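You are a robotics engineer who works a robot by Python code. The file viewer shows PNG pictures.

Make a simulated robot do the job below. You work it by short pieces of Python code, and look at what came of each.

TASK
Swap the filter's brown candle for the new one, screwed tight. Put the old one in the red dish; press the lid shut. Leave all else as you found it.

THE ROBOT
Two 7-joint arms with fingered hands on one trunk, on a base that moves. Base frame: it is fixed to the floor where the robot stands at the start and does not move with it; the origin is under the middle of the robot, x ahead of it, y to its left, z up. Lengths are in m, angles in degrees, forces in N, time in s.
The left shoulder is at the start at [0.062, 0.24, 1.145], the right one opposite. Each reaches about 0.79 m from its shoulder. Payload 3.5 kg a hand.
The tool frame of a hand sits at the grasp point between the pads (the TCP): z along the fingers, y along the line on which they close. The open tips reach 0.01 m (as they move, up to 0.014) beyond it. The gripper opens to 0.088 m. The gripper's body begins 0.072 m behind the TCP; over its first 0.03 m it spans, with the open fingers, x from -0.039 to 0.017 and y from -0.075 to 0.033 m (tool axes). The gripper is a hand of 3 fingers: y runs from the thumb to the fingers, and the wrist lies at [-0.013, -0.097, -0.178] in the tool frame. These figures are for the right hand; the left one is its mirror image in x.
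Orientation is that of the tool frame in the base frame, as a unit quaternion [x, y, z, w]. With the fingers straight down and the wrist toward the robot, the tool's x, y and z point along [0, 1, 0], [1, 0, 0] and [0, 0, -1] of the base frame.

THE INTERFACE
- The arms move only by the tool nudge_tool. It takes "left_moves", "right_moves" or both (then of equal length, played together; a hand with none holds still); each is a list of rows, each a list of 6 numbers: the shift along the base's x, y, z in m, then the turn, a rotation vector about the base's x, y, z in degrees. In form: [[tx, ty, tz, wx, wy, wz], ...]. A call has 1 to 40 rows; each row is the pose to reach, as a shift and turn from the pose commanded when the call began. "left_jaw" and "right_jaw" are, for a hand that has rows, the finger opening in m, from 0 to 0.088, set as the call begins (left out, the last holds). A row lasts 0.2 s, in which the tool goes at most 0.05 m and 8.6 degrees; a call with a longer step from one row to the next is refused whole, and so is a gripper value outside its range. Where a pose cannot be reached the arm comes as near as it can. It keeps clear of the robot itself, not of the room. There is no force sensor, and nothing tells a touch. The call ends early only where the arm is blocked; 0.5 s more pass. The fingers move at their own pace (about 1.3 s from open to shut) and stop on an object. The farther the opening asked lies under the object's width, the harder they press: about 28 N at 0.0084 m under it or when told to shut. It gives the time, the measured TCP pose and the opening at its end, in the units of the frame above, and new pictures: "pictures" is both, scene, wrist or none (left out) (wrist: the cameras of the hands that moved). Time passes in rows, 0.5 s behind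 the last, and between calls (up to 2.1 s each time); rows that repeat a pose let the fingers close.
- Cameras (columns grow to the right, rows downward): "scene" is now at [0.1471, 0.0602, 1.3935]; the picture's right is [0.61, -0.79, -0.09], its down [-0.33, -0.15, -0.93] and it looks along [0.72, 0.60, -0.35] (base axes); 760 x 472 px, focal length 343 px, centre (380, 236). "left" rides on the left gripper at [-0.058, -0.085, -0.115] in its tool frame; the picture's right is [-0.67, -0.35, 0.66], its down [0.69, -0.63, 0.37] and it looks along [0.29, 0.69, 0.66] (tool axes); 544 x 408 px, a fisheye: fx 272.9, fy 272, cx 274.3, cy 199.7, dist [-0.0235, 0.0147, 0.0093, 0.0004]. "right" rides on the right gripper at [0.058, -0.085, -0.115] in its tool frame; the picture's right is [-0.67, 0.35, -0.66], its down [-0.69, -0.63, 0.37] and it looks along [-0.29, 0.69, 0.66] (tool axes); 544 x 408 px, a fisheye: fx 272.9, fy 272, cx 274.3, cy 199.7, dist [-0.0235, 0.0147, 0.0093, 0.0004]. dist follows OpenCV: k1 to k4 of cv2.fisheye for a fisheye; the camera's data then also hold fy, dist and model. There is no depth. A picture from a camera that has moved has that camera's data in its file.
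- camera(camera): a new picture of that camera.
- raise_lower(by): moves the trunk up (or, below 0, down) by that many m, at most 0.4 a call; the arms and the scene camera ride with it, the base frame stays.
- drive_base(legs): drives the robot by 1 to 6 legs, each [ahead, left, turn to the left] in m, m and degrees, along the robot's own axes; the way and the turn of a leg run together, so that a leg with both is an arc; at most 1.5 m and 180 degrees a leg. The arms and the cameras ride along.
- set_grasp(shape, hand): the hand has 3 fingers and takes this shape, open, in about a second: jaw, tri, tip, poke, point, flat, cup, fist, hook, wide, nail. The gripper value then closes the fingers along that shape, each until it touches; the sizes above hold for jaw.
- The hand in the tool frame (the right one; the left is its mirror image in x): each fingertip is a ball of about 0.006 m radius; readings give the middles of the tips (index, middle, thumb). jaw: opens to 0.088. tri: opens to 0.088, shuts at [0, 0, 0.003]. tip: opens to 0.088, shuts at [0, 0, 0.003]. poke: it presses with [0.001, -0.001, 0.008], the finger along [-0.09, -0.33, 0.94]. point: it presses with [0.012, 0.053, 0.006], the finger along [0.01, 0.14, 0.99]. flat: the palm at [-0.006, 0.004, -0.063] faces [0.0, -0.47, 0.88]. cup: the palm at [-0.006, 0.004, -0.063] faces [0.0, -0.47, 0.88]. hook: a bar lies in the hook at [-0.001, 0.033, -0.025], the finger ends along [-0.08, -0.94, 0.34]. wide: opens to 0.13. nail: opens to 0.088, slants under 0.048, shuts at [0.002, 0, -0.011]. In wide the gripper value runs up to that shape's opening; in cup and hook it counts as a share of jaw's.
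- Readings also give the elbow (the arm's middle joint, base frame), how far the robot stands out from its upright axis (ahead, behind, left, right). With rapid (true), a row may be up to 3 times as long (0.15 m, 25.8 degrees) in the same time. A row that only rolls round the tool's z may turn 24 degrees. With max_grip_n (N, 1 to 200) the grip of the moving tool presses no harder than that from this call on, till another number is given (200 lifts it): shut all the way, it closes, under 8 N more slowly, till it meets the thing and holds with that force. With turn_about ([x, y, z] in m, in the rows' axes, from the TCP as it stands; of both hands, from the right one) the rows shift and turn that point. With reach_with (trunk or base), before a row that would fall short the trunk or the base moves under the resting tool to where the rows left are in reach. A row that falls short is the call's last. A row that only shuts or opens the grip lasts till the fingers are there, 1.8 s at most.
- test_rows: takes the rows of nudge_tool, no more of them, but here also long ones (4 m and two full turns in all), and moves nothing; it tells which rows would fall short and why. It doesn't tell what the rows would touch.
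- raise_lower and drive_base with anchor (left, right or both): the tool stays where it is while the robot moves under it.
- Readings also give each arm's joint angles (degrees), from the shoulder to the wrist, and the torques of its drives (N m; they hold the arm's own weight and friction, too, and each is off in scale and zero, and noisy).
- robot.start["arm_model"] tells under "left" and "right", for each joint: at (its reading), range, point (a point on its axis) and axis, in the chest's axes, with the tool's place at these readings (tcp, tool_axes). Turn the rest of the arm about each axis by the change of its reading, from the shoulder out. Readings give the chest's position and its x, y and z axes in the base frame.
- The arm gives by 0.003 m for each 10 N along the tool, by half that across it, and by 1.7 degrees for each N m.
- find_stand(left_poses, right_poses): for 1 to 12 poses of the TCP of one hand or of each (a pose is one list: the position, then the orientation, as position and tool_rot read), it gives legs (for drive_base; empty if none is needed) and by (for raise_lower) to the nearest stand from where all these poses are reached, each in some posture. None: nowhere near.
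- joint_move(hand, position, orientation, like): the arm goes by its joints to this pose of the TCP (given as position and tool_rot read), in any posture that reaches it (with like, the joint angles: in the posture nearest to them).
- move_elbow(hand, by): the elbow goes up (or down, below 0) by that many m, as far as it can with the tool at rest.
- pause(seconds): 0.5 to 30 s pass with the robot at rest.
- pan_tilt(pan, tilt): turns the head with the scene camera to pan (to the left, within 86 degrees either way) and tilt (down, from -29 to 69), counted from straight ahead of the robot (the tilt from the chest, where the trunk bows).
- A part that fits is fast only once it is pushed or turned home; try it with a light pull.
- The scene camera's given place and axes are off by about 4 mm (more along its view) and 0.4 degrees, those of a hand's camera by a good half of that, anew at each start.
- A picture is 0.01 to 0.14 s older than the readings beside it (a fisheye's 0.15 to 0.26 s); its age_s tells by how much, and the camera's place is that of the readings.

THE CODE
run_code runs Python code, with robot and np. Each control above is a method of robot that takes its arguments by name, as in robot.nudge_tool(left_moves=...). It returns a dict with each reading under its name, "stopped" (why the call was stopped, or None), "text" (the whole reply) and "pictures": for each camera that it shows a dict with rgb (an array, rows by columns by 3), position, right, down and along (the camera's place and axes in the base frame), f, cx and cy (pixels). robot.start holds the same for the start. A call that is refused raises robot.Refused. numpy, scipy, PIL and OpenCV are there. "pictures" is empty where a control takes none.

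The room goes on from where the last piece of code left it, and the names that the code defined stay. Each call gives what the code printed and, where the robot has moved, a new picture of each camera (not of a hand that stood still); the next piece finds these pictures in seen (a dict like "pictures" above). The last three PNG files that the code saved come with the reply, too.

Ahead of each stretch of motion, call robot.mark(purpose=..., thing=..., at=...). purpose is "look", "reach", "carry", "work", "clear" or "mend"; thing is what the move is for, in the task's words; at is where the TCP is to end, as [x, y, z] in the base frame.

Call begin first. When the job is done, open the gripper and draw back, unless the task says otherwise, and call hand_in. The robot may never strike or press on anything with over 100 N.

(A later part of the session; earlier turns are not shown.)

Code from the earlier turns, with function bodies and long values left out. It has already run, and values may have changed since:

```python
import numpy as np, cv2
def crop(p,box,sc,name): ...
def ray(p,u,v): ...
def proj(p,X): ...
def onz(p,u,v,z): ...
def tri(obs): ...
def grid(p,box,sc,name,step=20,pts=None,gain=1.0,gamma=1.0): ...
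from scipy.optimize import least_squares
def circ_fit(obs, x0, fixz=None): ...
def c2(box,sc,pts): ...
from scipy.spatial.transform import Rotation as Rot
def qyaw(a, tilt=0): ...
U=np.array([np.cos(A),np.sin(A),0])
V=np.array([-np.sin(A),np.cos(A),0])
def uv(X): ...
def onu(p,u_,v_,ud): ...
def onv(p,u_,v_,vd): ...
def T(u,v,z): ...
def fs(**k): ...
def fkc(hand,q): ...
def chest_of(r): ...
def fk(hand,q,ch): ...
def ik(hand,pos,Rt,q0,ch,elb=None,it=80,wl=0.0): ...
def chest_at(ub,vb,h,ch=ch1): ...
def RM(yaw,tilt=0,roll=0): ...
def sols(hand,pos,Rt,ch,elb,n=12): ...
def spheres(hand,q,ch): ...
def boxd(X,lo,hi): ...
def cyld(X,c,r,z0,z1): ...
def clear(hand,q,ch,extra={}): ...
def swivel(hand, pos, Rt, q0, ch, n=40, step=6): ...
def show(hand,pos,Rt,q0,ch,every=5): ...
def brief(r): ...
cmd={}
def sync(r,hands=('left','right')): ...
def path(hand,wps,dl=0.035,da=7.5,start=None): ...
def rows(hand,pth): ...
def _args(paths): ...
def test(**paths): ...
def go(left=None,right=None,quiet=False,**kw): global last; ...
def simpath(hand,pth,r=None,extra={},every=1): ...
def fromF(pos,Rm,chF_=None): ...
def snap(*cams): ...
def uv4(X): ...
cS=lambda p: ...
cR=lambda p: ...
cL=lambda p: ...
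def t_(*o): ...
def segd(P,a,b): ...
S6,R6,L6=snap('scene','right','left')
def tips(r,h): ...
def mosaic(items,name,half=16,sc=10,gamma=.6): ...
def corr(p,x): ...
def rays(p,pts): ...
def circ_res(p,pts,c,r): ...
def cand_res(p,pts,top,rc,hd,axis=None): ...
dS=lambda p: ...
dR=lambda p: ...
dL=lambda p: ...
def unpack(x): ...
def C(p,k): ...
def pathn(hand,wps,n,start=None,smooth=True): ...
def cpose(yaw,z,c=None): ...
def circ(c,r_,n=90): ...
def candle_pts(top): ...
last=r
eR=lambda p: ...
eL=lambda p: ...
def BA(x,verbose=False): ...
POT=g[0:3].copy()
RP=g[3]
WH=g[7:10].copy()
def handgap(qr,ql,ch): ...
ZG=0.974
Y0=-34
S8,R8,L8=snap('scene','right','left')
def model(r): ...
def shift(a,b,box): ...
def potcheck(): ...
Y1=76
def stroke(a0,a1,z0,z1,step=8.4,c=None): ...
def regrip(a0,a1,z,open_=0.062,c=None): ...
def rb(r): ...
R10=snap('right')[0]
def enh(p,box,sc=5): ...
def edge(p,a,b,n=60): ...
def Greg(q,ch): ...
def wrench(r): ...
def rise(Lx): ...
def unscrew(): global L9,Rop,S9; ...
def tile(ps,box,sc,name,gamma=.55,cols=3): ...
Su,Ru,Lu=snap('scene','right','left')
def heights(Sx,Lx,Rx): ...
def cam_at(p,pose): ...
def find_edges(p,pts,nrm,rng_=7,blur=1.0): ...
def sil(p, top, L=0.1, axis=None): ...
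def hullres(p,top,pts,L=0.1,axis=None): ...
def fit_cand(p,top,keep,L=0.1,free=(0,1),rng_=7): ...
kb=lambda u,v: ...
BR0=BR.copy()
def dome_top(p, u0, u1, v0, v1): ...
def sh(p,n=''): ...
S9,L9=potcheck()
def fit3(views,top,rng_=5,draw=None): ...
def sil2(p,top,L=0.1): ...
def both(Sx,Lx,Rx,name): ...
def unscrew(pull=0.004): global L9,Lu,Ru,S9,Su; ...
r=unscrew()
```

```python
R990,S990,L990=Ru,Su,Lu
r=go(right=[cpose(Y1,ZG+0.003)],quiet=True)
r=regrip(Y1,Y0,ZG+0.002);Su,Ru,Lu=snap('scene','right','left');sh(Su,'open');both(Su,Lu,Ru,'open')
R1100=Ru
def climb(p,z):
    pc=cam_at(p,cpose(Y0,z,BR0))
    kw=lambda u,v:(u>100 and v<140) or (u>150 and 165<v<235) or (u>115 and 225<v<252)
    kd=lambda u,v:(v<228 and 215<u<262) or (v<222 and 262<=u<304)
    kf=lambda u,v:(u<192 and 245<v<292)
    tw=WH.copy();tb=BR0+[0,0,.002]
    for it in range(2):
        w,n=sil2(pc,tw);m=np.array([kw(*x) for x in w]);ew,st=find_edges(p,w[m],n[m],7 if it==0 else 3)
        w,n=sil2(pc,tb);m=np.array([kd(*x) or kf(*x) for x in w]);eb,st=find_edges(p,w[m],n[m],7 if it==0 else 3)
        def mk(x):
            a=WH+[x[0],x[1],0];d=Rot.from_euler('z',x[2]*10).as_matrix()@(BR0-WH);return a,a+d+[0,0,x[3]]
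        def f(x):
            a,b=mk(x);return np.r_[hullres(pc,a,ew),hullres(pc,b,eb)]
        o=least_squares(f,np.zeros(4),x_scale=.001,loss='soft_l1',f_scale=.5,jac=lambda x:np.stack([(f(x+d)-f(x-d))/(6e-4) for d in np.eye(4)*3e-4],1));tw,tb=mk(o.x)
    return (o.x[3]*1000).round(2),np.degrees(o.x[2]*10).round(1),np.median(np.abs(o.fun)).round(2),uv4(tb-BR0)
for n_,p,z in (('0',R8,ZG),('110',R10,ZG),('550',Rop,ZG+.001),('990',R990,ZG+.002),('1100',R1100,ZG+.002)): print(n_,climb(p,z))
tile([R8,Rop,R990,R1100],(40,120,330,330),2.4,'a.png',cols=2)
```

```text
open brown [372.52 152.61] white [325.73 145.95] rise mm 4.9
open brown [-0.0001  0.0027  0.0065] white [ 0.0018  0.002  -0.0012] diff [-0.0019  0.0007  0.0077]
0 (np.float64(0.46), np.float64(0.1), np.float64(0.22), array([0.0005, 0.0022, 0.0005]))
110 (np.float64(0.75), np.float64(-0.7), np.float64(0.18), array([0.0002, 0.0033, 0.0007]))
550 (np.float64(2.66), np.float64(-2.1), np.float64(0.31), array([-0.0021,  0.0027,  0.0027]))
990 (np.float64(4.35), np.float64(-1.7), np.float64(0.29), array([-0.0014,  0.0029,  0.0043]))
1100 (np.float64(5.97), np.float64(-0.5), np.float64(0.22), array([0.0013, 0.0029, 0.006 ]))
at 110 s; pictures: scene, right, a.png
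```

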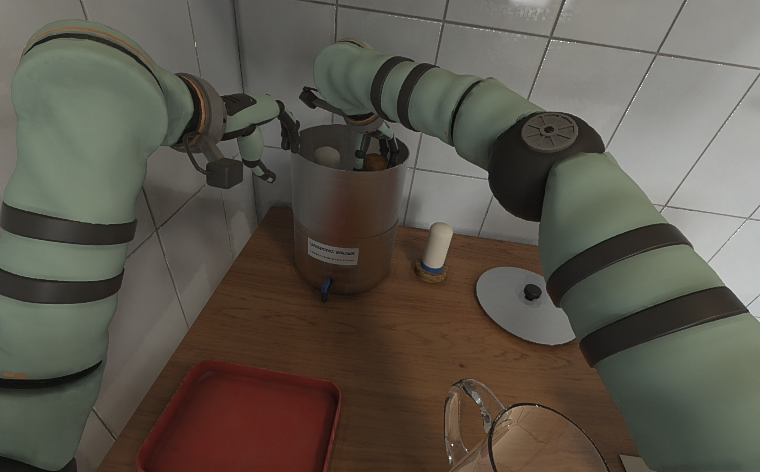

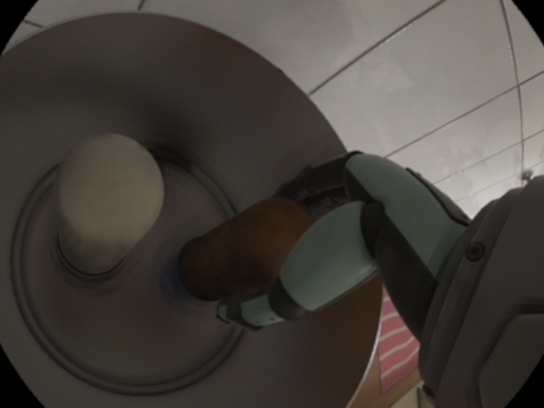

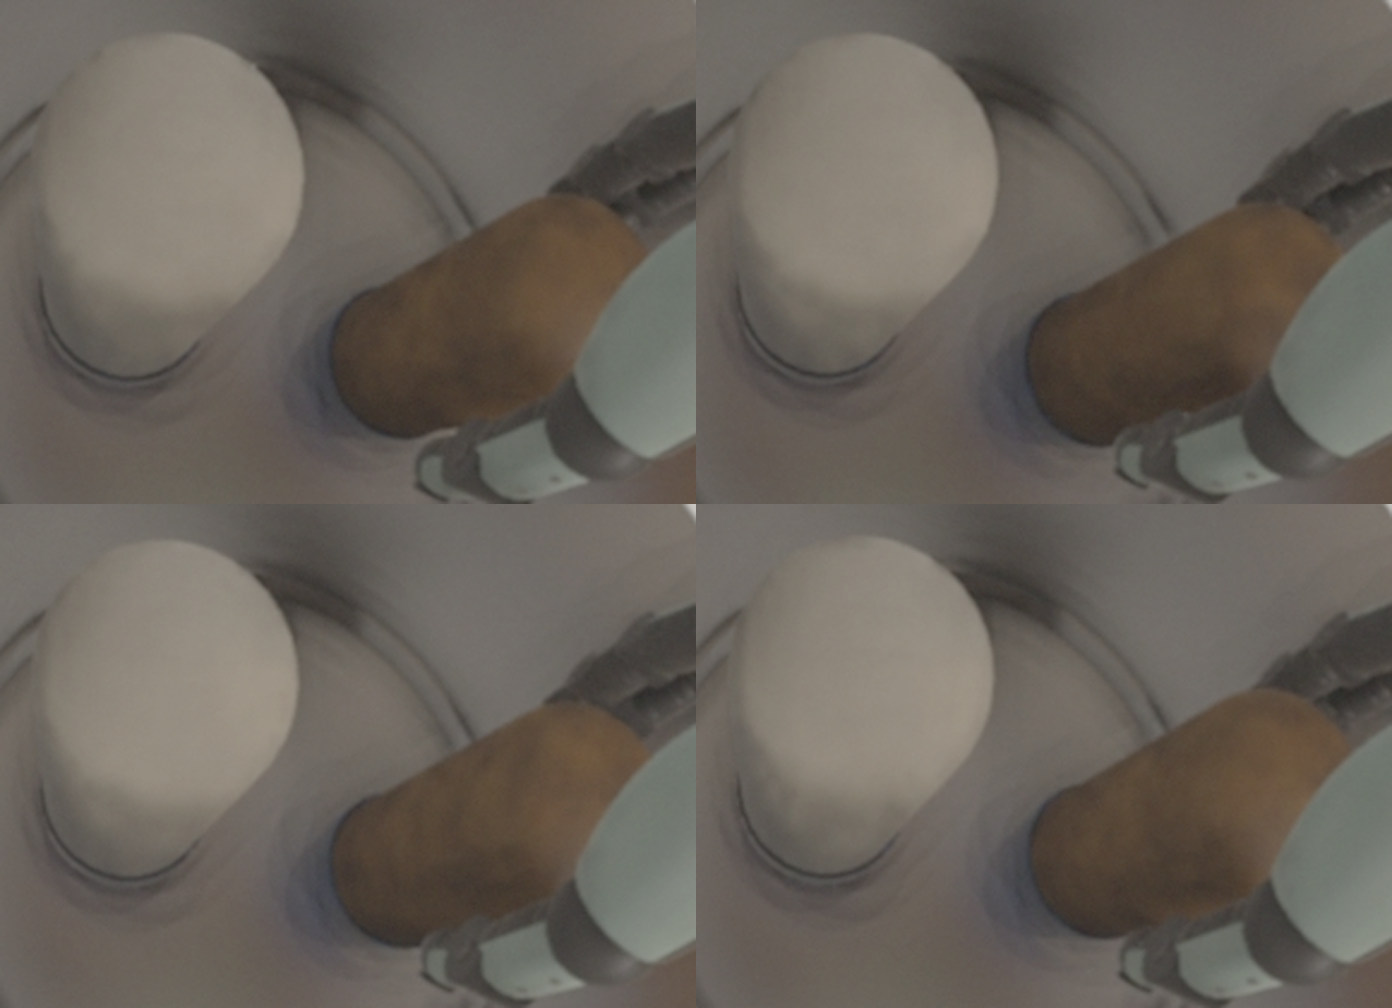

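```python
AX=BR0+0.0008*U+0.0015*V
YA,YB=-38,80
ZC=ZG+0.003
def apose(yaw,z): return (np.array([AX[0],AX[1],z]),RM(yaw))
def roll(a0,a1,z,step): 
    n=int(np.ceil(abs(a1-a0)/step));return [apose(a0+(a1-a0)*i/n,z) for i in range(1,n+1)]
pr=[apose(YA,ZC)]+roll(YA,YB,ZC,15)+[apose(YB,ZC+0.0045)]+[apose(YB,ZC)]+roll(YB,YA,ZC,20)
test(right=pr)
LOG=[];TOT=1100
def ustroke(first=False,pull=0.004):
    global TOT,S9,L9
    if not first:
        r=go(right=[apose(YB,ZC)]*2+roll(YB,YA,ZC,20),right_jaw=0.062,quiet=True)
        Rx=snap('right')[0];LOG.append((TOT,Rx))
        pc=climb2(Rx);print(TOT,'climb',pc)
    r=go(right=[apose(YA,ZC)]*(2 if first else 1)+roll(YA,YB,ZC,15)+[apose(YB,ZC+pull)],right_jaw=0.0,quiet=True);TOT+=YB-YA;rb(r);w=wrench(r);S9,L9=potcheck();sh(S9,'pulled %d'%TOT)
    return r
def climb2(p,yaw=None,z=None):
    pc=cam_at(p,apose(YA if yaw is None else yaw,ZC if z is None else z))
    kw=lambda u,v:(u>90 and v<150) or (u>140 and 172<v<240) or (u>110 and 232<v<255)
    kd=lambda u,v:(v<228 and 215<u<262) or (v<222 and 262<=u<304)
    kf=lambda u,v:(u<192 and 245<v<292)
    tw=WH+0.002*V;tb=AX+[0,0,.005]
    for it in range(2):
        w,n=sil2(pc,tw);m=np.array([kw(*x) for x in w]);ew,st=find_edges(p,w[m],n[m],7 if it==0 else 3)
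        w,n=sil2(pc,tb);m=np.array([kd(*x) or kf(*x) for x in w]);eb,st=find_edges(p,w[m],n[m],7 if it==0 else 3)
        def mk(x):
            a=WH+[x[0],x[1],0];d=Rot.from_euler('z',x[2]*10).as_matrix()@(BR0-WH);return a,a+d+[0,0,x[3]]
        def f(x):
            a,b=mk(x);return np.r_[hullres(pc,a,ew),hullres(pc,b,eb)]
        o=least_squares(f,np.zeros(4),x_scale=.001,loss='soft_l1',f_scale=.5,jac=lambda x:np.stack([(f(x+d)-f(x-d))/(6e-4) for d in np.eye(4)*3e-4],1));tw,tb=mk(o.x)
    return float((o.x[3]*1000-.46).round(2)),float(np.degrees(o.x[2]*10).round(1)),float(np.median(np.abs(o.fun)).round(2)),uv4(tb-AX)[:2]
r=ustroke(first=True)
```

```text
TEST {'right': 17} every row is in reach
t 112.8 None [1.2636 0.1476 0.9806] err [-0.0015 -0.001  -0.0004] yaw 80.3 open 0.0338 tq [20.46, 4.84, 4.9, 0.85, 0.57, 0.24, 0.0] el [ 0.983 -0.03   1.107]
  hand exerts F(u,v,z) [-2.4 -1.   3.9] M [-0.11  0.02  0.01] dt [ 1.98 -0.05  2.31 -0.26  0.19 -0.17  0.07]
left cam: label ([-0.6000000238418579, 0.10000000149011612], 0.96) tap ([-1.0, -0.0], 0.88) white ([-1.2000000476837158, 0.20000000298023224], 0.79) ref new candle ([-0.5, 0.10000000149011612], 0.99)
pulled 1218 brown [372.19 150.57] white [326.05 143.79] rise mm 4.6
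at 113 s; pictures: scene, right
```

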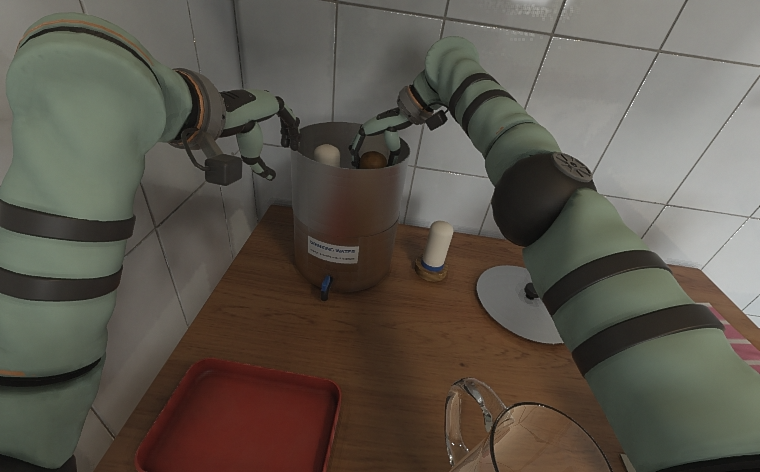

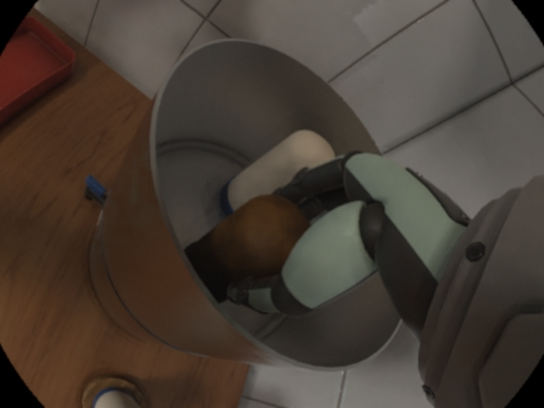

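```python
r=go(right=[apose(YB,ZC+0.007)],quiet=True);rb(r);wrench(r);S9,L9=potcheck();sh(S9,'pulled')
```

```text
t 113.1 None [1.2637 0.1481 0.9808] err [-0.0013 -0.0005 -0.0032] yaw 80.2 open 0.0335 tq [20.46, 5.88, 4.99, 0.8, 0.67, 0.28, 0.04] el [ 0.983 -0.03   1.107]
  hand exerts F(u,v,z) [-2.5 -2.3  4.4] M [0.14 0.08 0.03] dt [ 1.98  1.    2.4  -0.3   0.29 -0.13  0.11]
left cam: label ([-0.4000000059604645, -0.20000000298023224], 0.96) tap ([-1.100000023841858, 0.4000000059604645], 0.85) white ([-1.600000023841858, 0.800000011920929], 0.79) ref new candle ([-0.699999988079071, -0.20000000298023224], 1.0)
pulled brown [371.85 150.42] white [325.96 143.77] rise mm 4.9
at 113 s; pictures: scene
```

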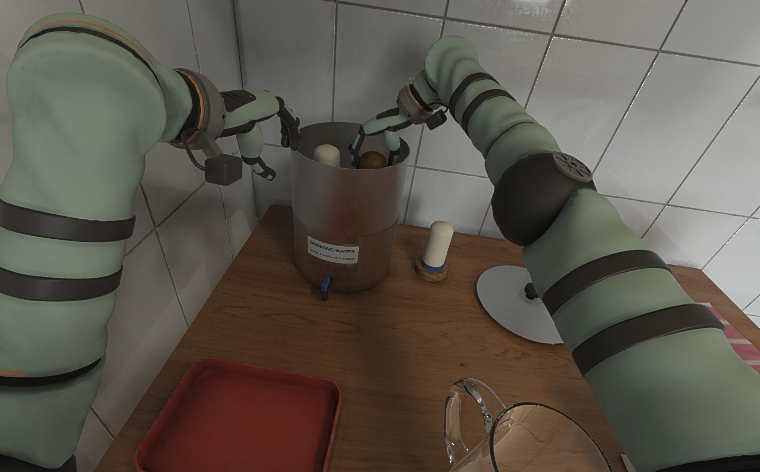

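```python
S9,L9=potcheck();sh(S9,'pulled');Rx=snap('right')[0]
print(uv4(np.array(Rx['position'])-cam_at(Rx,cmd['right'])['position']))
grid(S9,(280,110,420,310),4,'a.png',gamma=.7,step=0)
grid(Rx,(60,20,420,408),2.5,'b.png',gamma=.6,step=0)
```

```text
left cam: label ([-0.4000000059604645, -0.20000000298023224], 0.96) tap ([-1.100000023841858, 0.4000000059604645], 0.86) white ([-1.7000000476837158, 0.800000011920929], 0.79) ref new candle ([-0.699999988079071, -0.10000000149011612], 1.0)
pulled brown [371.92 150.43] white [325.95 143.79] rise mm 4.9
[-0.0018  0.0008 -0.0069]
at 113 s; pictures: a.png, b.png
```

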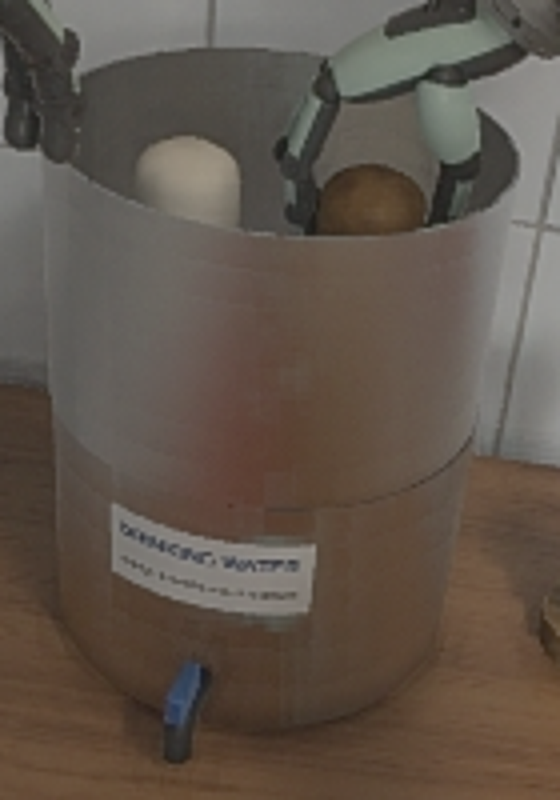

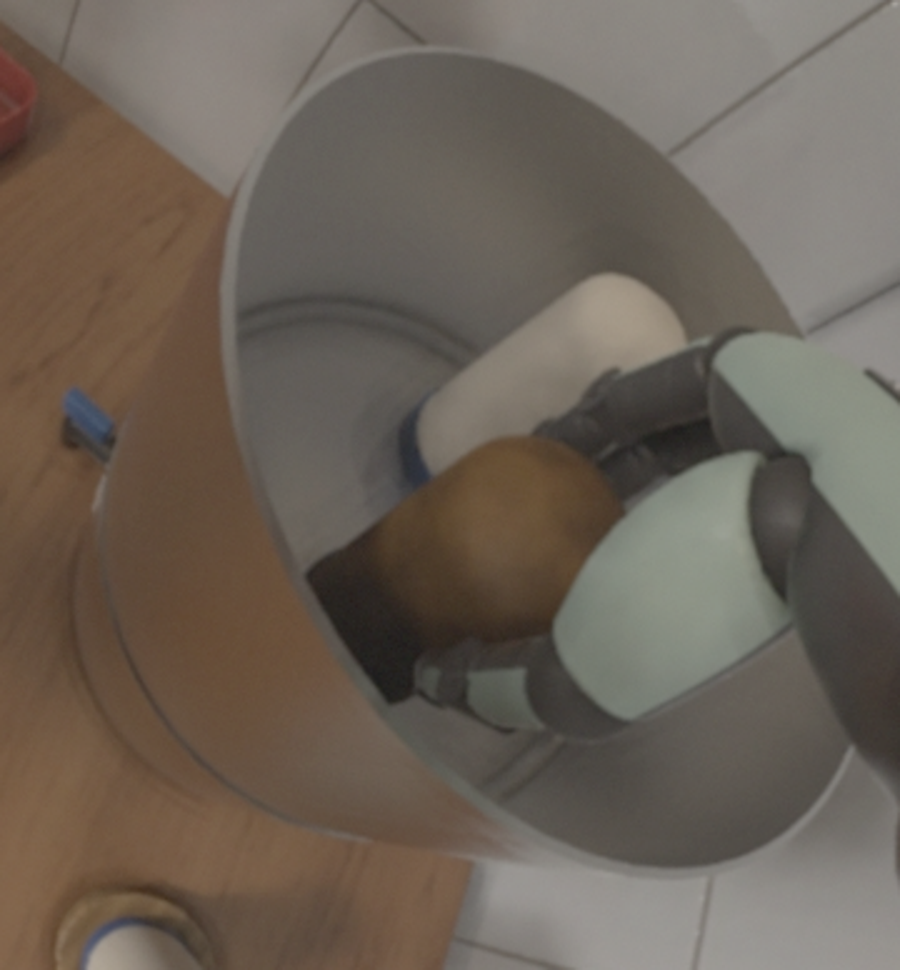

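```python
ZC=ZG+0.001
def ustroke(pull=0.0055,yb=75):
    global TOT,S9,L9
    Rm=cmd['right'][1];ya=np.degrees(np.arctan2(Rm[:,1]@V,Rm[:,1]@U))
    r=go(right=[apose(ya,ZC)]*2+roll(ya,YA,ZC,20),right_jaw=0.062,quiet=True);rb(r)
    Rx=snap('right')[0];LOG.append((TOT,Rx));print(TOT,'climb',climb2(Rx))
    r=go(right=[apose(YA,ZC)]+roll(YA,yb,ZC,15)+[apose(yb,ZC+pull)]*2,right_jaw=0.0,quiet=True);TOT+=yb-YA;rb(r);w=wrench(r);S9,L9=potcheck();sh(S9,'pulled %d'%TOT)
    return r
r=ustroke()
```

```text
t 115.5 None [1.2609 0.149  0.9724] err [-0.0042  0.0003 -0.0026] yaw -37.9 open 0.0628 tq [17.82, 4.72, 5.75, -3.74, -0.7, -0.33, -0.08] el [ 0.968 -0.009  1.139]
1218 climb (7.35, -0.1, 0.49, array([0.0029, 0.0019]))
t 119.0 None [1.2617 0.1485 0.9766] err [-0.0034 -0.0001 -0.0039] yaw 75.2 open 0.0343 tq [19.59, 5.74, 6.62, 0.2, 0.61, 0.33, 0.08] el [ 0.994 -0.077  1.097]
  hand exerts F(u,v,z) [-0.2 -1.3  3.9] M [-0.04  0.49  0.18] dt [ 1.54  0.45  1.59 -0.67  0.34 -0.1   0.15]
left cam: label ([-0.30000001192092896, -0.10000000149011612], 0.95) tap ([-1.0, 0.30000001192092896], 0.81) white ([-1.7000000476837158, 1.0], 0.8) ref new candle ([-0.4000000059604645, 0.10000000149011612], 1.0)
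pulled 1331 brown [371.17 150.31] white [325.45 143.77] rise mm 5.1
at 119 s; pictures: scene, right
```

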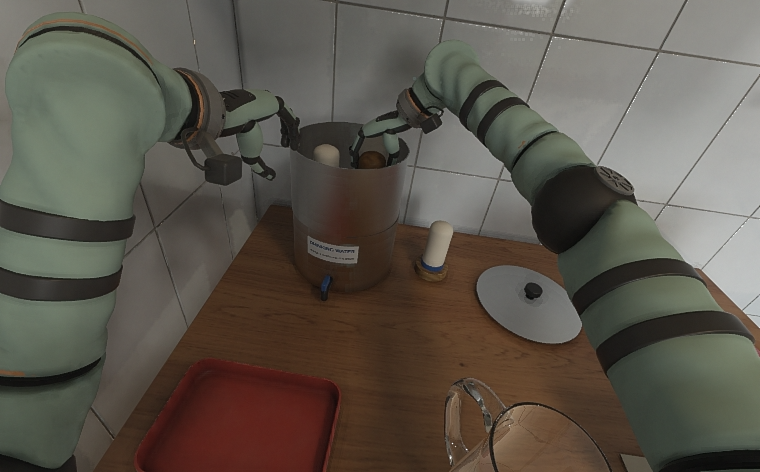

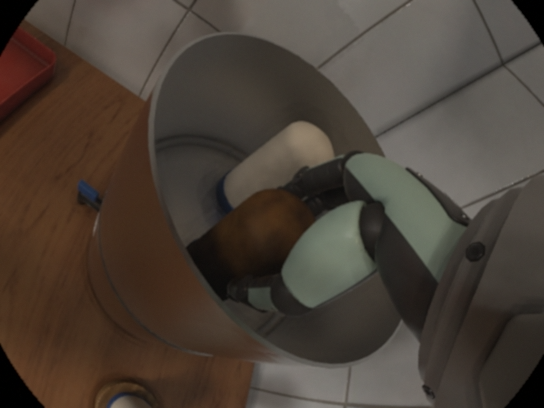

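```python
r=go(right=[apose(75,ZC+0.008),apose(75,ZC+0.0105),apose(75,ZC+0.0105)],quiet=True);rb(r);wrench(r);S9,L9=potcheck();sh(S9,'pulled');print(shift(S6,S9,(410,215,458,285)))
grid(S9,(280,110,420,310),4,'a.png',gamma=.7,step=0)
tile([R1100,LOG[-1][1]],(40,120,330,330),2.4,'b.png',cols=2)
```

```text
t 120.0 None [1.2609 0.1483 0.9826] err [-0.0042 -0.0003 -0.0029] yaw 75.0 open 0.0343 tq [18.68, 6.63, 6.93, 0.13, 0.31, 0.19, -0.01] el [ 0.995 -0.074  1.099]
  hand exerts F(u,v,z) [-0.4 -3.1  3.2] M [0.12 0.28 0.14] dt [ 0.62  1.41  2.05 -0.81  0.04 -0.24  0.06]
left cam: label ([-0.4000000059604645, -0.20000000298023224], 0.95) tap ([-1.100000023841858, 0.20000000298023224], 0.81) white ([-1.600000023841858, 1.0], 0.79) ref new candle ([-0.5, -0.30000001192092896], 0.99)
pulled brown [371.54 147.13] white [325.54 143.86] rise mm 11.7
([0.0, -0.20000000298023224], 0.99)
at 120 s; pictures: scene, right, a.png, b.png
```

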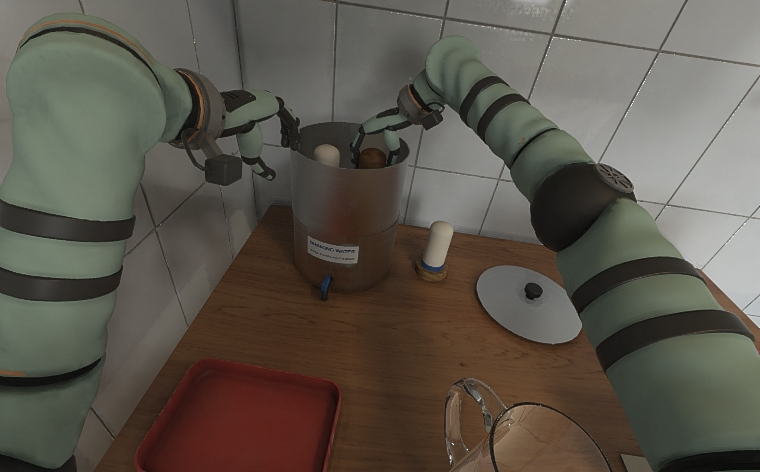

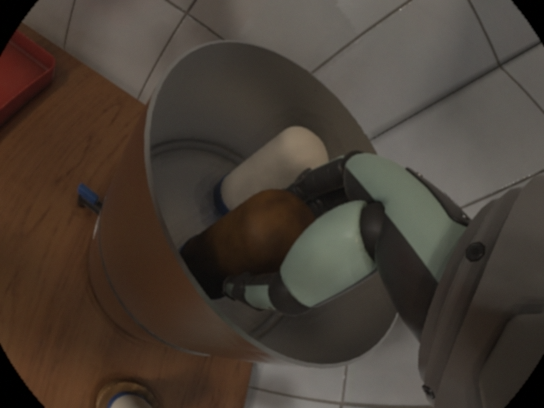

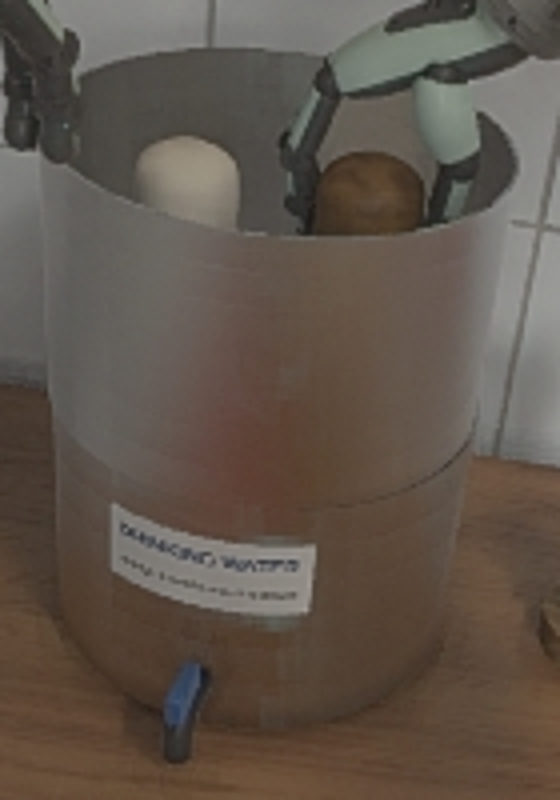

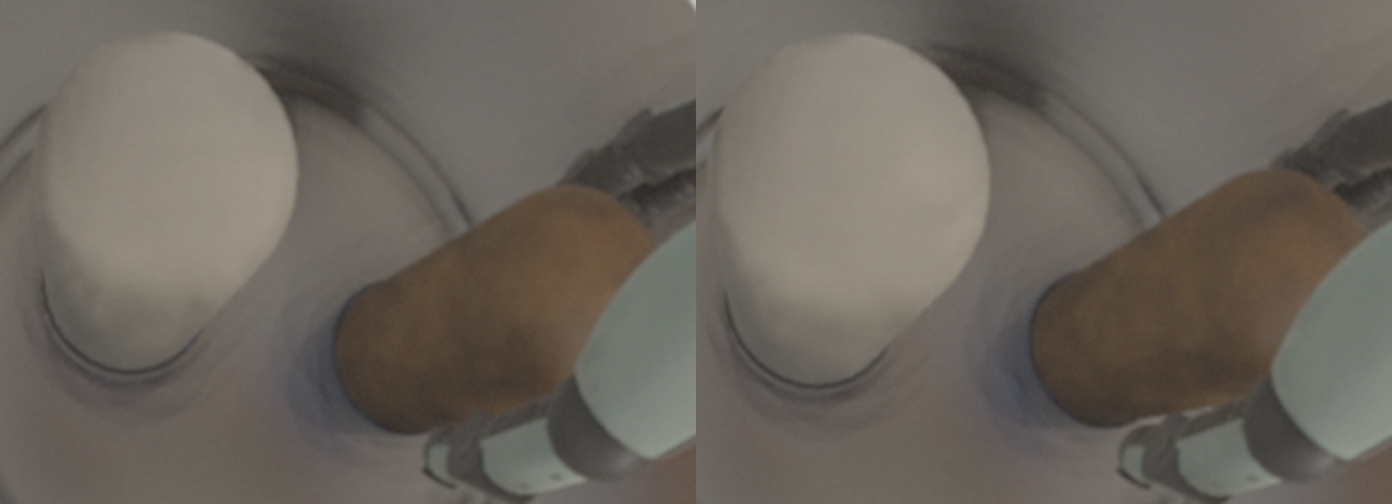

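```python
cmd['right']=(cmd['right'][0]-0.0037*U-[0,0,0.0022],cmd['right'][1])
p0=cmd['right'][0]
pr=path('right',[(p0+[0,0,0.007],RM(72),0.007),(p0+[0,0,0.03],RM(58),0.012),(T(1.258,0.15,1.07),RM(35)),(T(1.245,0.148,1.14),RM(26))],da=8)
test(right=pr);simpath('right',pr,every=3)
robot.mark(purpose='carry',thing='old brown candle to the red dish',at=T(0.919,0.2535,0.806).round(3).tolist())
r=go(right=pr)
S11,R11,L11=snap('scene','right','left');r11=r
grid(S11,(300,40,460,200),6,'a.png',gamma=.7,step=10)
grid(R11,(60,120,330,380),4,'b.png',gamma=.55,step=10)
grid(L11,(230,40,400,200),6,'c.png',gamma=.7,step=10)
```

```text
TEST {'right': 9} every row is in reach
0 [107.  53. -65.  33. 134. -89. -13.] 0.0 el [ 0.996 -0.076  1.101] {'jug': (0.033, 'sh')}
3 [112.  60. -73.  48. 123. -82.  17.] 0.0 el [ 0.99  -0.103  1.13 ] {'jug': (0.035, 'sh')}
6 [122.  58. -80.  47. 118. -88.  41.] 0.0 el [ 0.977 -0.09   1.169] {'jug': (0.038, 'sh')}
8 [128.  55. -82.  41. 120. -95.  47.] 0.0 el [ 0.964 -0.07   1.193] {'jug': (0.04, 'sh')}
t 122.6 stopped None
left uv [1.0783 0.2546 1.066 ] yaw -19.7 z [ 0.472 -0.157 -0.868] open 0.0358 q [86.2, -1.3, -3.3, 85.5, 57.9, -97.8, 26.8] el [0.742 0.357 0.944] tq [14.3, 1.84, 1.26, 3.52, 0.14, 0.43, 0.07]
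    clear {'wallL': (0.033, 'el')}
right uv [1.2452 0.1482 1.1401] yaw 26.3 z [ 0.    -0.003 -1.   ] open 0.0339 q [128.8, 55.8, -83.4, 42.5, 120.5, -94.4, 47.2] el [ 0.96  -0.075  1.196] tq [17.98, 3.77, 6.46, -1.27, -0.32, 0.07, -0.02]
    clear {'jug': (0.042, 'sh')}
base [0.477 0.039 0.   ] 29.8 chest [0.4968, 0.1983, 1.0411] [0.773, 0.26, 0.312, 0.405]
at 123 s; pictures: scene, right, a.png, b.png, c.png
```

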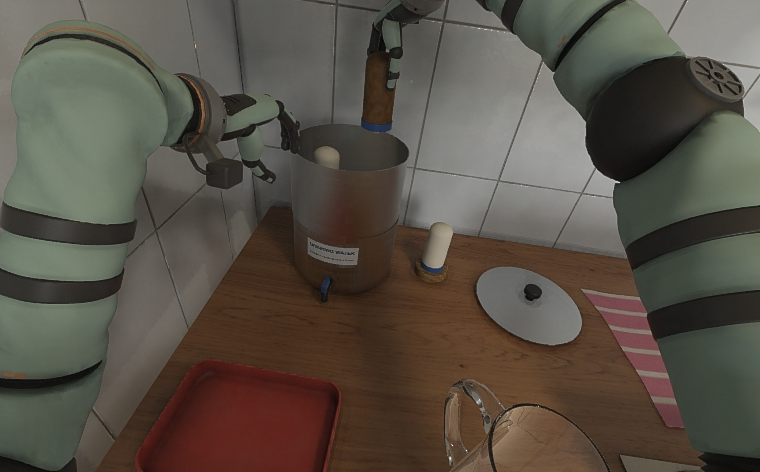

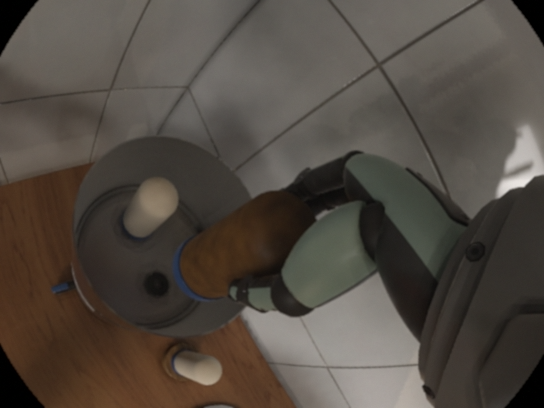

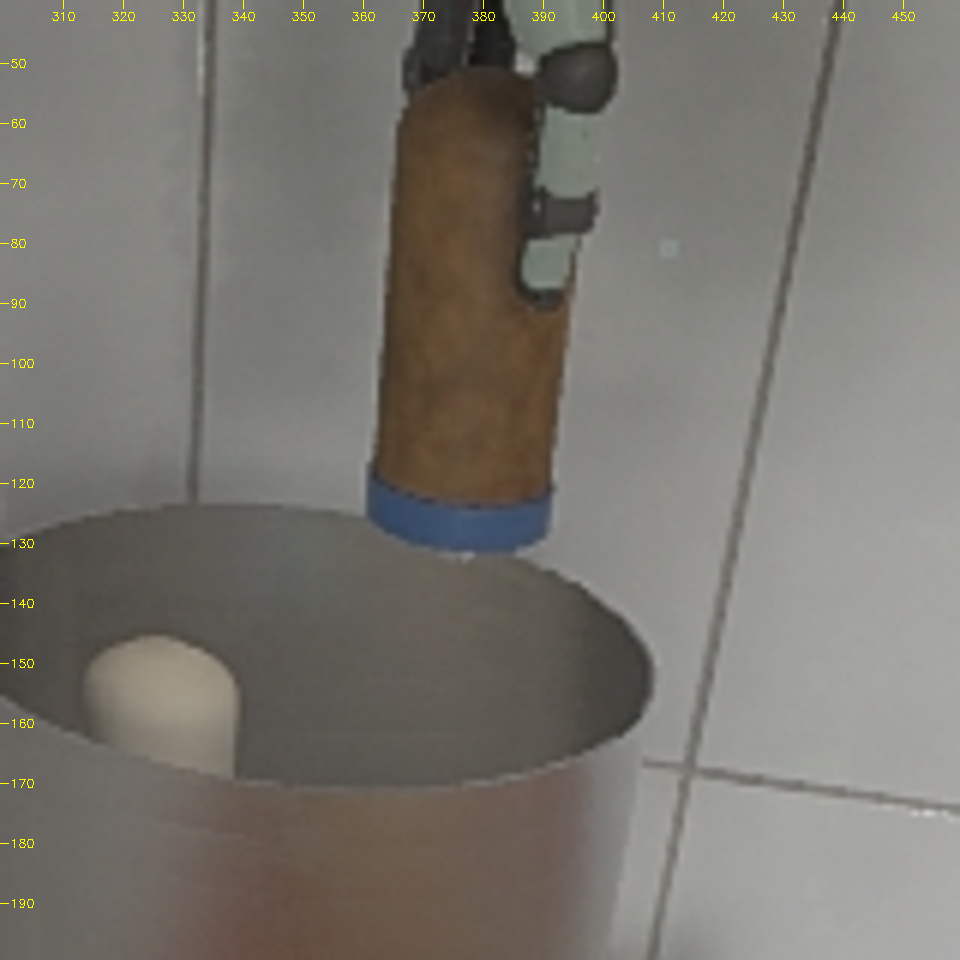

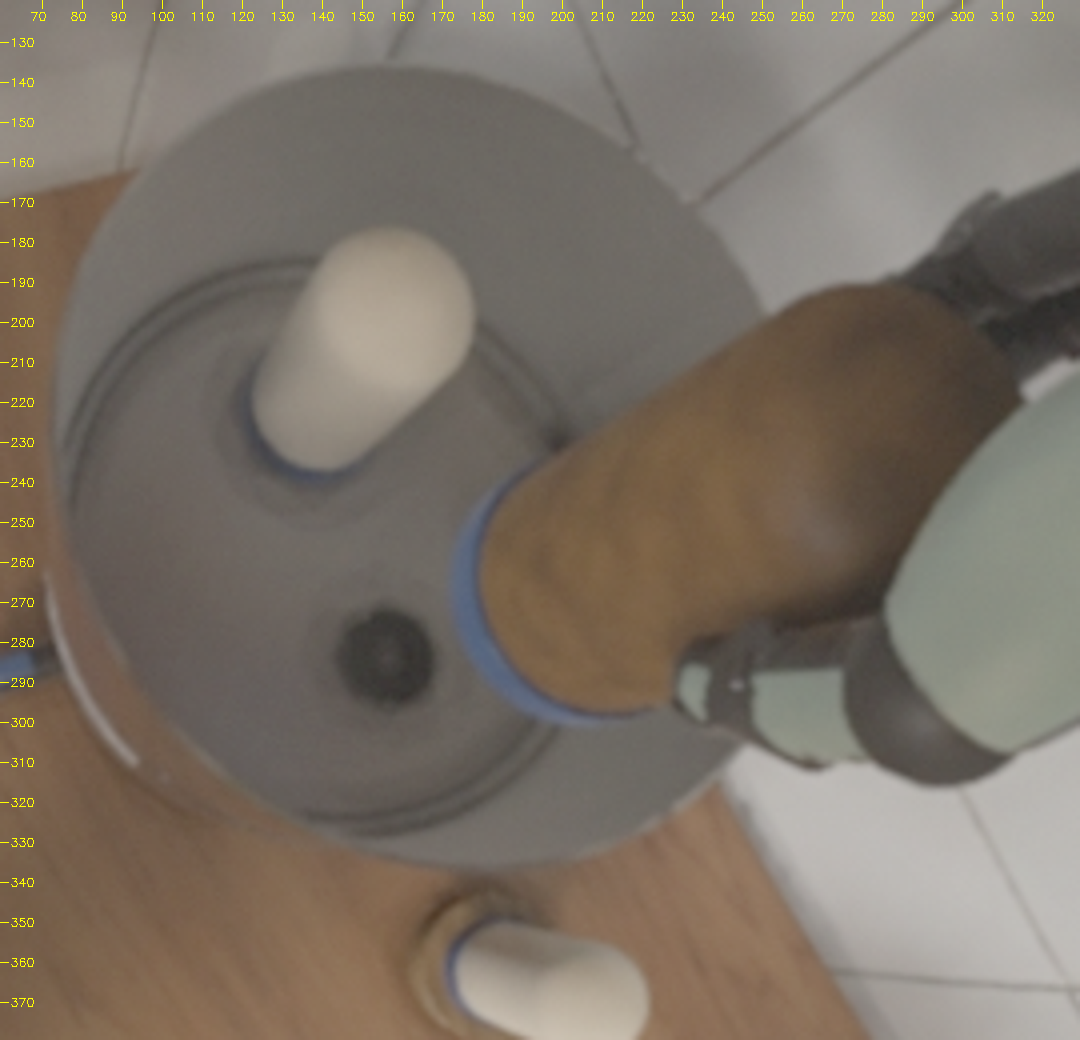

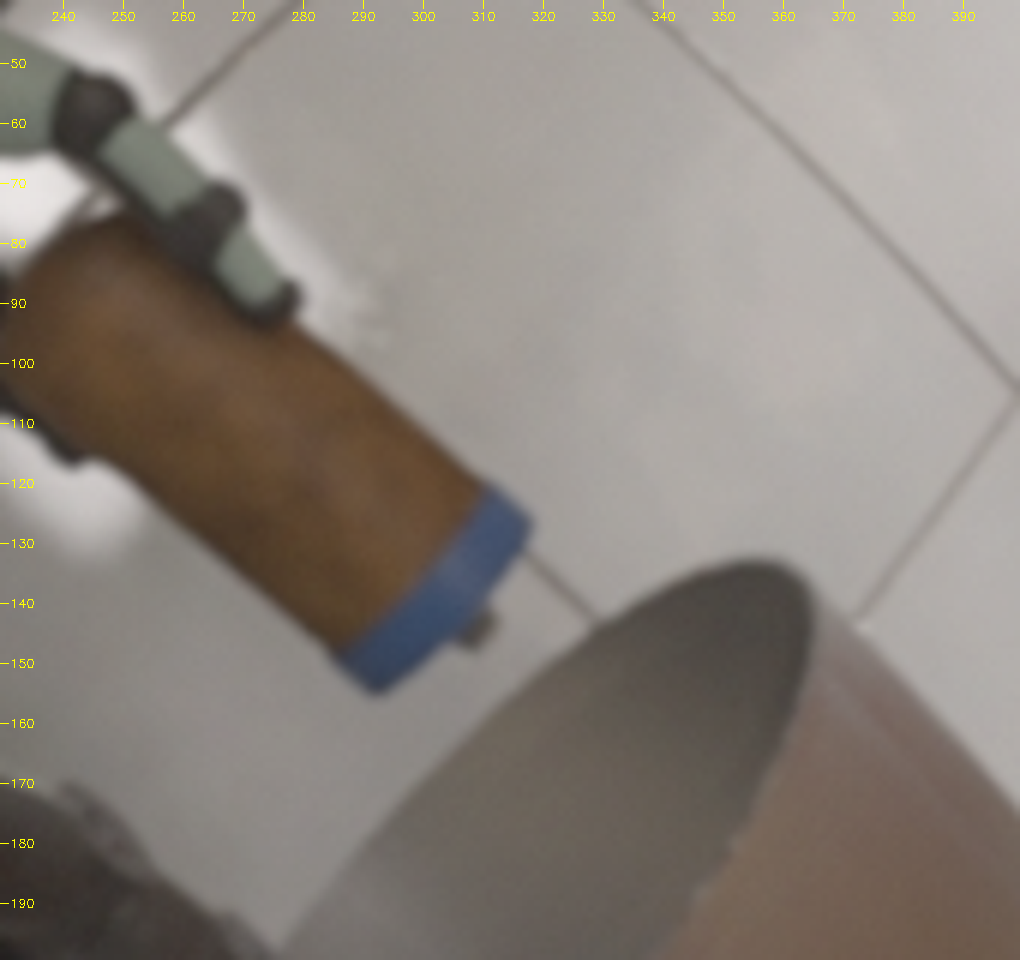

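```python
Sc,Rc,Lc=C(S11,'s'),C(R11,'r'),C(L11,'l')
gS=lambda p:c2((300,40),6,p);gL=lambda p:c2((230,40),6,p);gR=lambda p:c2((60,120),4,p)
print('stem tip',t_((Sc,gS([(463,552)])[0]),(Lc,gL([(483,636)])[0])))
print('collar bottom',t_((Sc,gS([(458,524)])[0]),(Lc,gL([(455,608)])[0])))
print('collar top',t_((Sc,gS([(461,481)])[0]),(Lc,gL([(412,570)])[0])))
print('dome top',t_((Sc,gS([(483,72)])[0]),(Lc,gL([(50,262)])[0])))
for z in (0.892,0.897,0.902): print('socket',uv4(onz(Rc,*gR([(388,659)])[0],z)))
tw,e,res=fit_cand(Rc,WH.copy(),lambda u,v:u>132 and v<228);print('white',uv4(tw),res)
rimp=gR([(50,430),(85,260),(200,120),(380,64),(560,105),(700,205),(760,300),(700,797),(600,853),(480,868),(330,840),(200,760),(100,620)])
f=least_squares(lambda x:circ_res(Rc,rimp,[x[0],x[1],POT[2]],RP),POT[:2],x_scale=.001,diff_step=1e-4);print('rim',uv4([*f.x,POT[2]]),np.abs(f.fun).max().round(2))
def RP_(az,pitch):  # tool z: azimuth az (table frame), pitch below level; y level, camera up
    return RM(az-90)@Rot.from_euler('y',90-pitch,degrees=True).as_matrix()
Rd=RP_(143,25);print(uv(Rd[:,0]),uv(Rd[:,1]),uv(Rd[:,2]))
PD=T(0.917,0.25,0.803)
wps=[(T(1.12,0.10,1.135),RM(33)),(T(1.04,0.12,1.02),RP_(133,62)),(T(0.96,0.20,0.90),RP_(140,35)),(PD+[0,0,0.03],Rd)]
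pr=path('right',wps,dl=0.04,da=8)
test(right=pr+[(PD,Rd)]);simpath('right',pr+[(PD,Rd)],every=2)
q=np.array(last['right_joint angles']);ch=chest_of(last)
print([handgap((q:=ik('right',p,Rm,q,ch)[0]),last['left_joint angles'],ch)[0] for p,Rm in pr])
```

```text
stem tip (array([1.2499, 0.1489, 1.0584]), [0.0002, 0.0002])
collar bottom (array([1.2428, 0.1507, 1.0682]), [0.0, 0.0])
collar top (array([1.2418, 0.1512, 1.08  ]), [0.0001, 0.0001])
dome top (array([1.2361, 0.155 , 1.1761]), [0.0029, 0.0029])
socket [1.2629 0.1498 0.892 ]
socket [1.2613 0.15   0.897 ]
socket [1.2597 0.1502 0.902 ]
white [1.2725 0.2371 1.0091] 0.16176756241418286
rim [1.2667 0.1936 1.0228] 2.64
[-0.338  0.254  0.906] [0.602 0.799 0.   ] [-0.724  0.545 -0.423]
TEST {'right': 17} every row is in reach
0 [129.  64. -84.  59. 121. -95.  54.] 0.0 el [ 0.963 -0.119  1.199] {'jug': (0.042, 'sh')}
2 [132.  76. -84.  81. 123. -96.  63.] 0.0 el [ 0.95  -0.182  1.201] {'jug': (0.043, 'sh')}
4 [129.  85. -82.  97. 126. -88.  66.] 0.0 el [ 0.939 -0.228  1.185] {'jug': (0.042, 'sh')}
6 [118.  93. -80. 110. 126. -68.  60.] 0.0 el [ 0.93  -0.266  1.157] {'jug': (0.038, 'sh'), 'card': (0.067, 'up')}
8 [108.  95. -81. 117. 127. -47.  51.] 0.0 el [ 0.93  -0.278  1.137] {'jug': (0.035, 'sh'), 'card': (0.052, 'up')}
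10 [ 99.  91. -82. 120. 127. -31.  43.] 0.0 el [ 0.946 -0.265  1.115] {'jug': (0.033, 'sh'), 'card': (0.039, 'up')}
12 [ 85.  83. -78. 119. 134. -18.  27.] 0.0 el [ 0.966 -0.245  1.068] {'jug': (0.03, 'sh'), 'card': (0.023, 'up')}
14 [ 74.  73. -73. 116. 135. -13.  19.] 0.0 el [ 0.978 -0.217  1.011] {'jug': (0.024, 'up'), 'card': (0.027, 'up')}
16 [ 63.  63. -67. 110. 135. -15.  11.] 0.0 el [ 0.971 -0.202  0.948] {'table': (0.048, 'ft'), 'jug': (0.005, 'up'), 'card': (0.028, 'el')}
[0.114, 0.122, 0.114, 0.107, 0.087, 0.078, 0.079, 0.084, 0.087, 0.083, 0.08, 0.087, 0.103, 0.122, 0.145, 0.155]
at 123 s; pictures: scene
```

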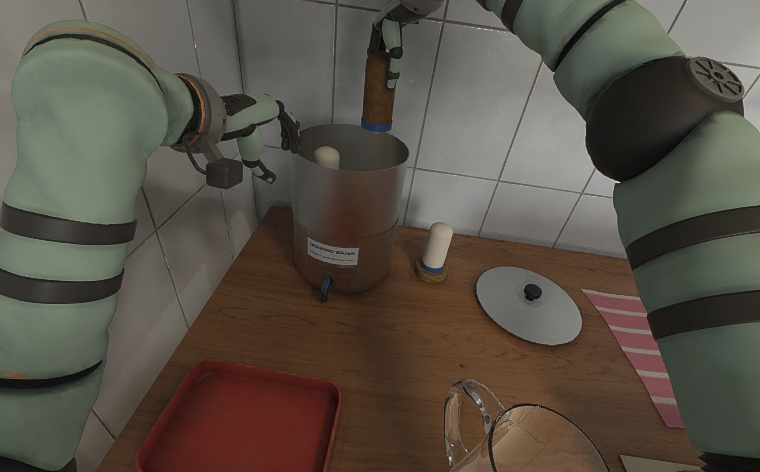

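```python
ch=chest_of(last)
for az,pit in ((143,25),(143,35),(135,30),(150,30)):
    print(az,pit);show('right',PD,RP_(az,pit),[63,63,-67,110,135,-15,11],ch,4)
```

```text
143 25
    [  37.  -19.   26.  108.   95. -130.   54.] [0.727 0.026 0.766] {'table': (-0.044, 'el'), 'jug': (-0.029, 'fo')}
    [  32.   -7.   14.  108.   95. -114.   53.] [ 0.75  -0.028  0.748] {'table': (-0.062, 'el'), 'jug': (-0.055, 'fo')}
    [ 30.   6.   3. 108.  96. -97.  51.] [ 0.783 -0.082  0.745] {'table': (-0.065, 'el'), 'jug': (-0.065, 'el')}
    [ 31.  19.  -7. 108.  97. -80.  49.] [ 0.821 -0.132  0.759] {'table': (-0.051, 'el'), 'jug': (-0.053, 'fo')}
    [ 33.  32. -18. 108. 100. -64.  47.] [ 0.862 -0.172  0.788] {'table': (-0.022, 'el'), 'jug': (-0.017, 'fo'), 'card': (0.052, 'el')}
    [ 38.  44. -30. 109. 103. -48.  43.] [ 0.9   -0.197  0.829] {'table': (0.019, 'el'), 'jug': (-0.003, 'up'), 'card': (0.009, 'el')}
    [ 46.  53. -43. 109. 109. -34.  38.] [ 0.932 -0.209  0.874] {'table': (0.048, 'ft'), 'jug': (-0.003, 'up'), 'card': (-0.003, 'el')}
    [ 54.  60. -55. 109. 118. -23.  28.] [ 0.955 -0.208  0.914] {'table': (0.048, 'ft'), 'jug': (0.0, 'up'), 'card': (0.01, 'el')}
    [ 62.  63. -65. 110. 131. -16.  15.] [ 0.968 -0.204  0.943] {'table': (0.048, 'ft'), 'jug': (0.004, 'up'), 'card': (0.025, 'el')}
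    [ 67.  64. -72. 110. 147. -12.  -0.] [ 0.976 -0.199  0.961] {'table': (0.048, 'ft'), 'jug': (0.007, 'up'), 'card': (0.035, 'el')}
143 35
    [  37.  -18.   21.  112.   88. -132.   54.] [0.73  0.025 0.766] {'table': (-0.044, 'el'), 'jug': (-0.029, 'fo')}
    [  33.   -5.   10.  112.   89. -116.   55.] [ 0.76  -0.031  0.749] {'table': (-0.061, 'el'), 'jug': (-0.06, 'el')}
    [ 32.   9.  -1. 112.  90. -99.  55.] [ 0.798 -0.087  0.75 ] {'table': (-0.06, 'el'), 'jug': (-0.065, 'el')}
    [ 33.  23. -11. 112.  90. -83.  55.] [ 0.84  -0.136  0.769] {'table': (-0.041, 'el'), 'jug': (-0.045, 'fo'), 'card': (0.078, 'up')}
    [ 37.  36. -21. 112.  91. -66.  55.] [ 0.882 -0.174  0.805] {'table': (-0.005, 'el'), 'jug': (-0.009, 'up'), 'card': (0.039, 'el')}
    [ 43.  48. -34. 113.  92. -50.  54.] [ 0.92  -0.197  0.851] {'table': (0.041, 'el'), 'jug': (-0.006, 'up'), 'card': (0.006, 'el')}
    [ 52.  57. -47. 113.  92. -35.  53.] [ 0.95  -0.205  0.901] {'table': (0.048, 'ft'), 'jug': (-0.002, 'up'), 'card': (0.009, 'el')}
    [ 63.  63. -63. 114.  93. -22.  52.] [ 0.971 -0.201  0.949] {'table': (0.048, 'ft'), 'jug': (0.005, 'up'), 'card': (0.029, 'el')}
    [ 75.  66. -79. 114.  96. -11.  49.] [ 0.985 -0.189  0.993] {'table': (0.048, 'ft'), 'jug': (0.014, 'up'), 'card': (0.045, 'up')}
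    [ 84.  67. -90. 114. 107.  -4.  38.] [ 0.992 -0.178  1.02 ] {'table': (0.048, 'ft'), 'jug': (0.021, 'up'), 'card': (0.053, 'up')}
    [ 86.  67. -93. 114. 124.  -2.  21.] [ 0.993 -0.174  1.026] {'table': (0.048, 'ft'), 'jug': (0.023, 'up'), 'card': (0.056, 'up')}
    [ 87.  67. -94. 114. 141.  -1.   4.] [ 0.993 -0.173  1.029] {'table': (0.048, 'ft'), 'jug': (0.024, 'up'), 'card': (0.058, 'up')}
    [ 87.  67. -94. 114. 158.  -1. -13.] [ 0.994 -0.172  1.03 ] {'table': (0.048, 'ft'), 'jug': (0.024, 'up'), 'card': (0.058, 'up')}
135 30
    [ 79.  68. -88. 118. 159.   8. -18.] [ 0.987 -0.19   1.004] {'table': (0.048, 'ft'), 'jug': (0.018, 'up'), 'card': (0.045, 'up')}
    [ 82.  68. -92. 118. 143.   9.  -1.] [ 0.99  -0.185  1.015] {'table': (0.048, 'ft'), 'jug': (0.02, 'up'), 'card': (0.049, 'up')}
    [ 87.  67. -98. 118. 127.  12.  15.] [ 0.993 -0.176  1.03 ] {'table': (0.048, 'ft'), 'jug': (0.024, 'up'), 'card': (0.056, 'up')}
    [  95.   66. -108.  117.  114.   18.   29.] [ 0.997 -0.159  1.053] {'table': (0.048, 'ft'), 'jug': (0.024, 'wr'), 'card': (0.07, 'up')}
    [ 106.   62. -122.  117.  105.   28.   38.] [ 0.998 -0.131  1.085] {'table': (0.048, 'ft'), 'jug': (0.024, 'wr')}
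    [ 116.   55. -137.  117.  100.   40.   43.] [ 0.993 -0.09   1.119] {'table': (0.048, 'ft'), 'jug': (0.024, 'wr')}
150 30
    [  42.  -19.   29.  105.  100. -143.   58.] [0.744 0.041 0.777] {'table': (-0.033, 'el'), 'jug': (-0.031, 'fo')}
    [  37.   -8.   17.  105.   99. -127.   55.] [ 0.765 -0.008  0.758] {'table': (-0.052, 'el'), 'jug': (-0.056, 'el')}
    [  35.    4.    6.  105.  100. -110.   52.] [ 0.795 -0.059  0.753] {'table': (-0.057, 'el'), 'jug': (-0.065, 'el')}
    [ 35.  17.  -5. 105. 102. -93.  49.] [ 0.831 -0.108  0.764] {'table': (-0.046, 'el'), 'jug': (-0.057, 'el')}
    [ 37.  30. -16. 105. 104. -76.  45.] [ 0.87  -0.149  0.79 ] {'table': (-0.02, 'el'), 'jug': (-0.025, 'up'), 'card': (0.067, 'el')}
    [ 41.  41. -27. 105. 108. -60.  41.] [ 0.906 -0.178  0.828] {'table': (0.018, 'el'), 'jug': (-0.011, 'up'), 'card': (0.027, 'el')}
    [ 48.  51. -40. 106. 113. -46.  35.] [ 0.937 -0.192  0.872] {'table': (0.048, 'ft'), 'jug': (-0.008, 'up'), 'card': (0.013, 'el')}
    [ 57.  58. -53. 106. 121. -34.  26.] [ 0.96  -0.195  0.915] {'table': (0.048, 'ft'), 'jug': (-0.004, 'up'), 'card': (0.023, 'el')}
    [ 65.  62. -65. 106. 133. -26.  15.] [ 0.975 -0.191  0.95 ] {'table': (0.048, 'ft'), 'jug': (0.002, 'up'), 'card': (0.039, 'el')}
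    [ 72.  64. -75. 107. 147. -21.   1.] [ 0.984 -0.184  0.976] {'table': (0.048, 'ft'), 'jug': (0.008, 'up'), 'card': (0.048, 'up')}
at 123 s; pictures: none, as the robot has not moved
```

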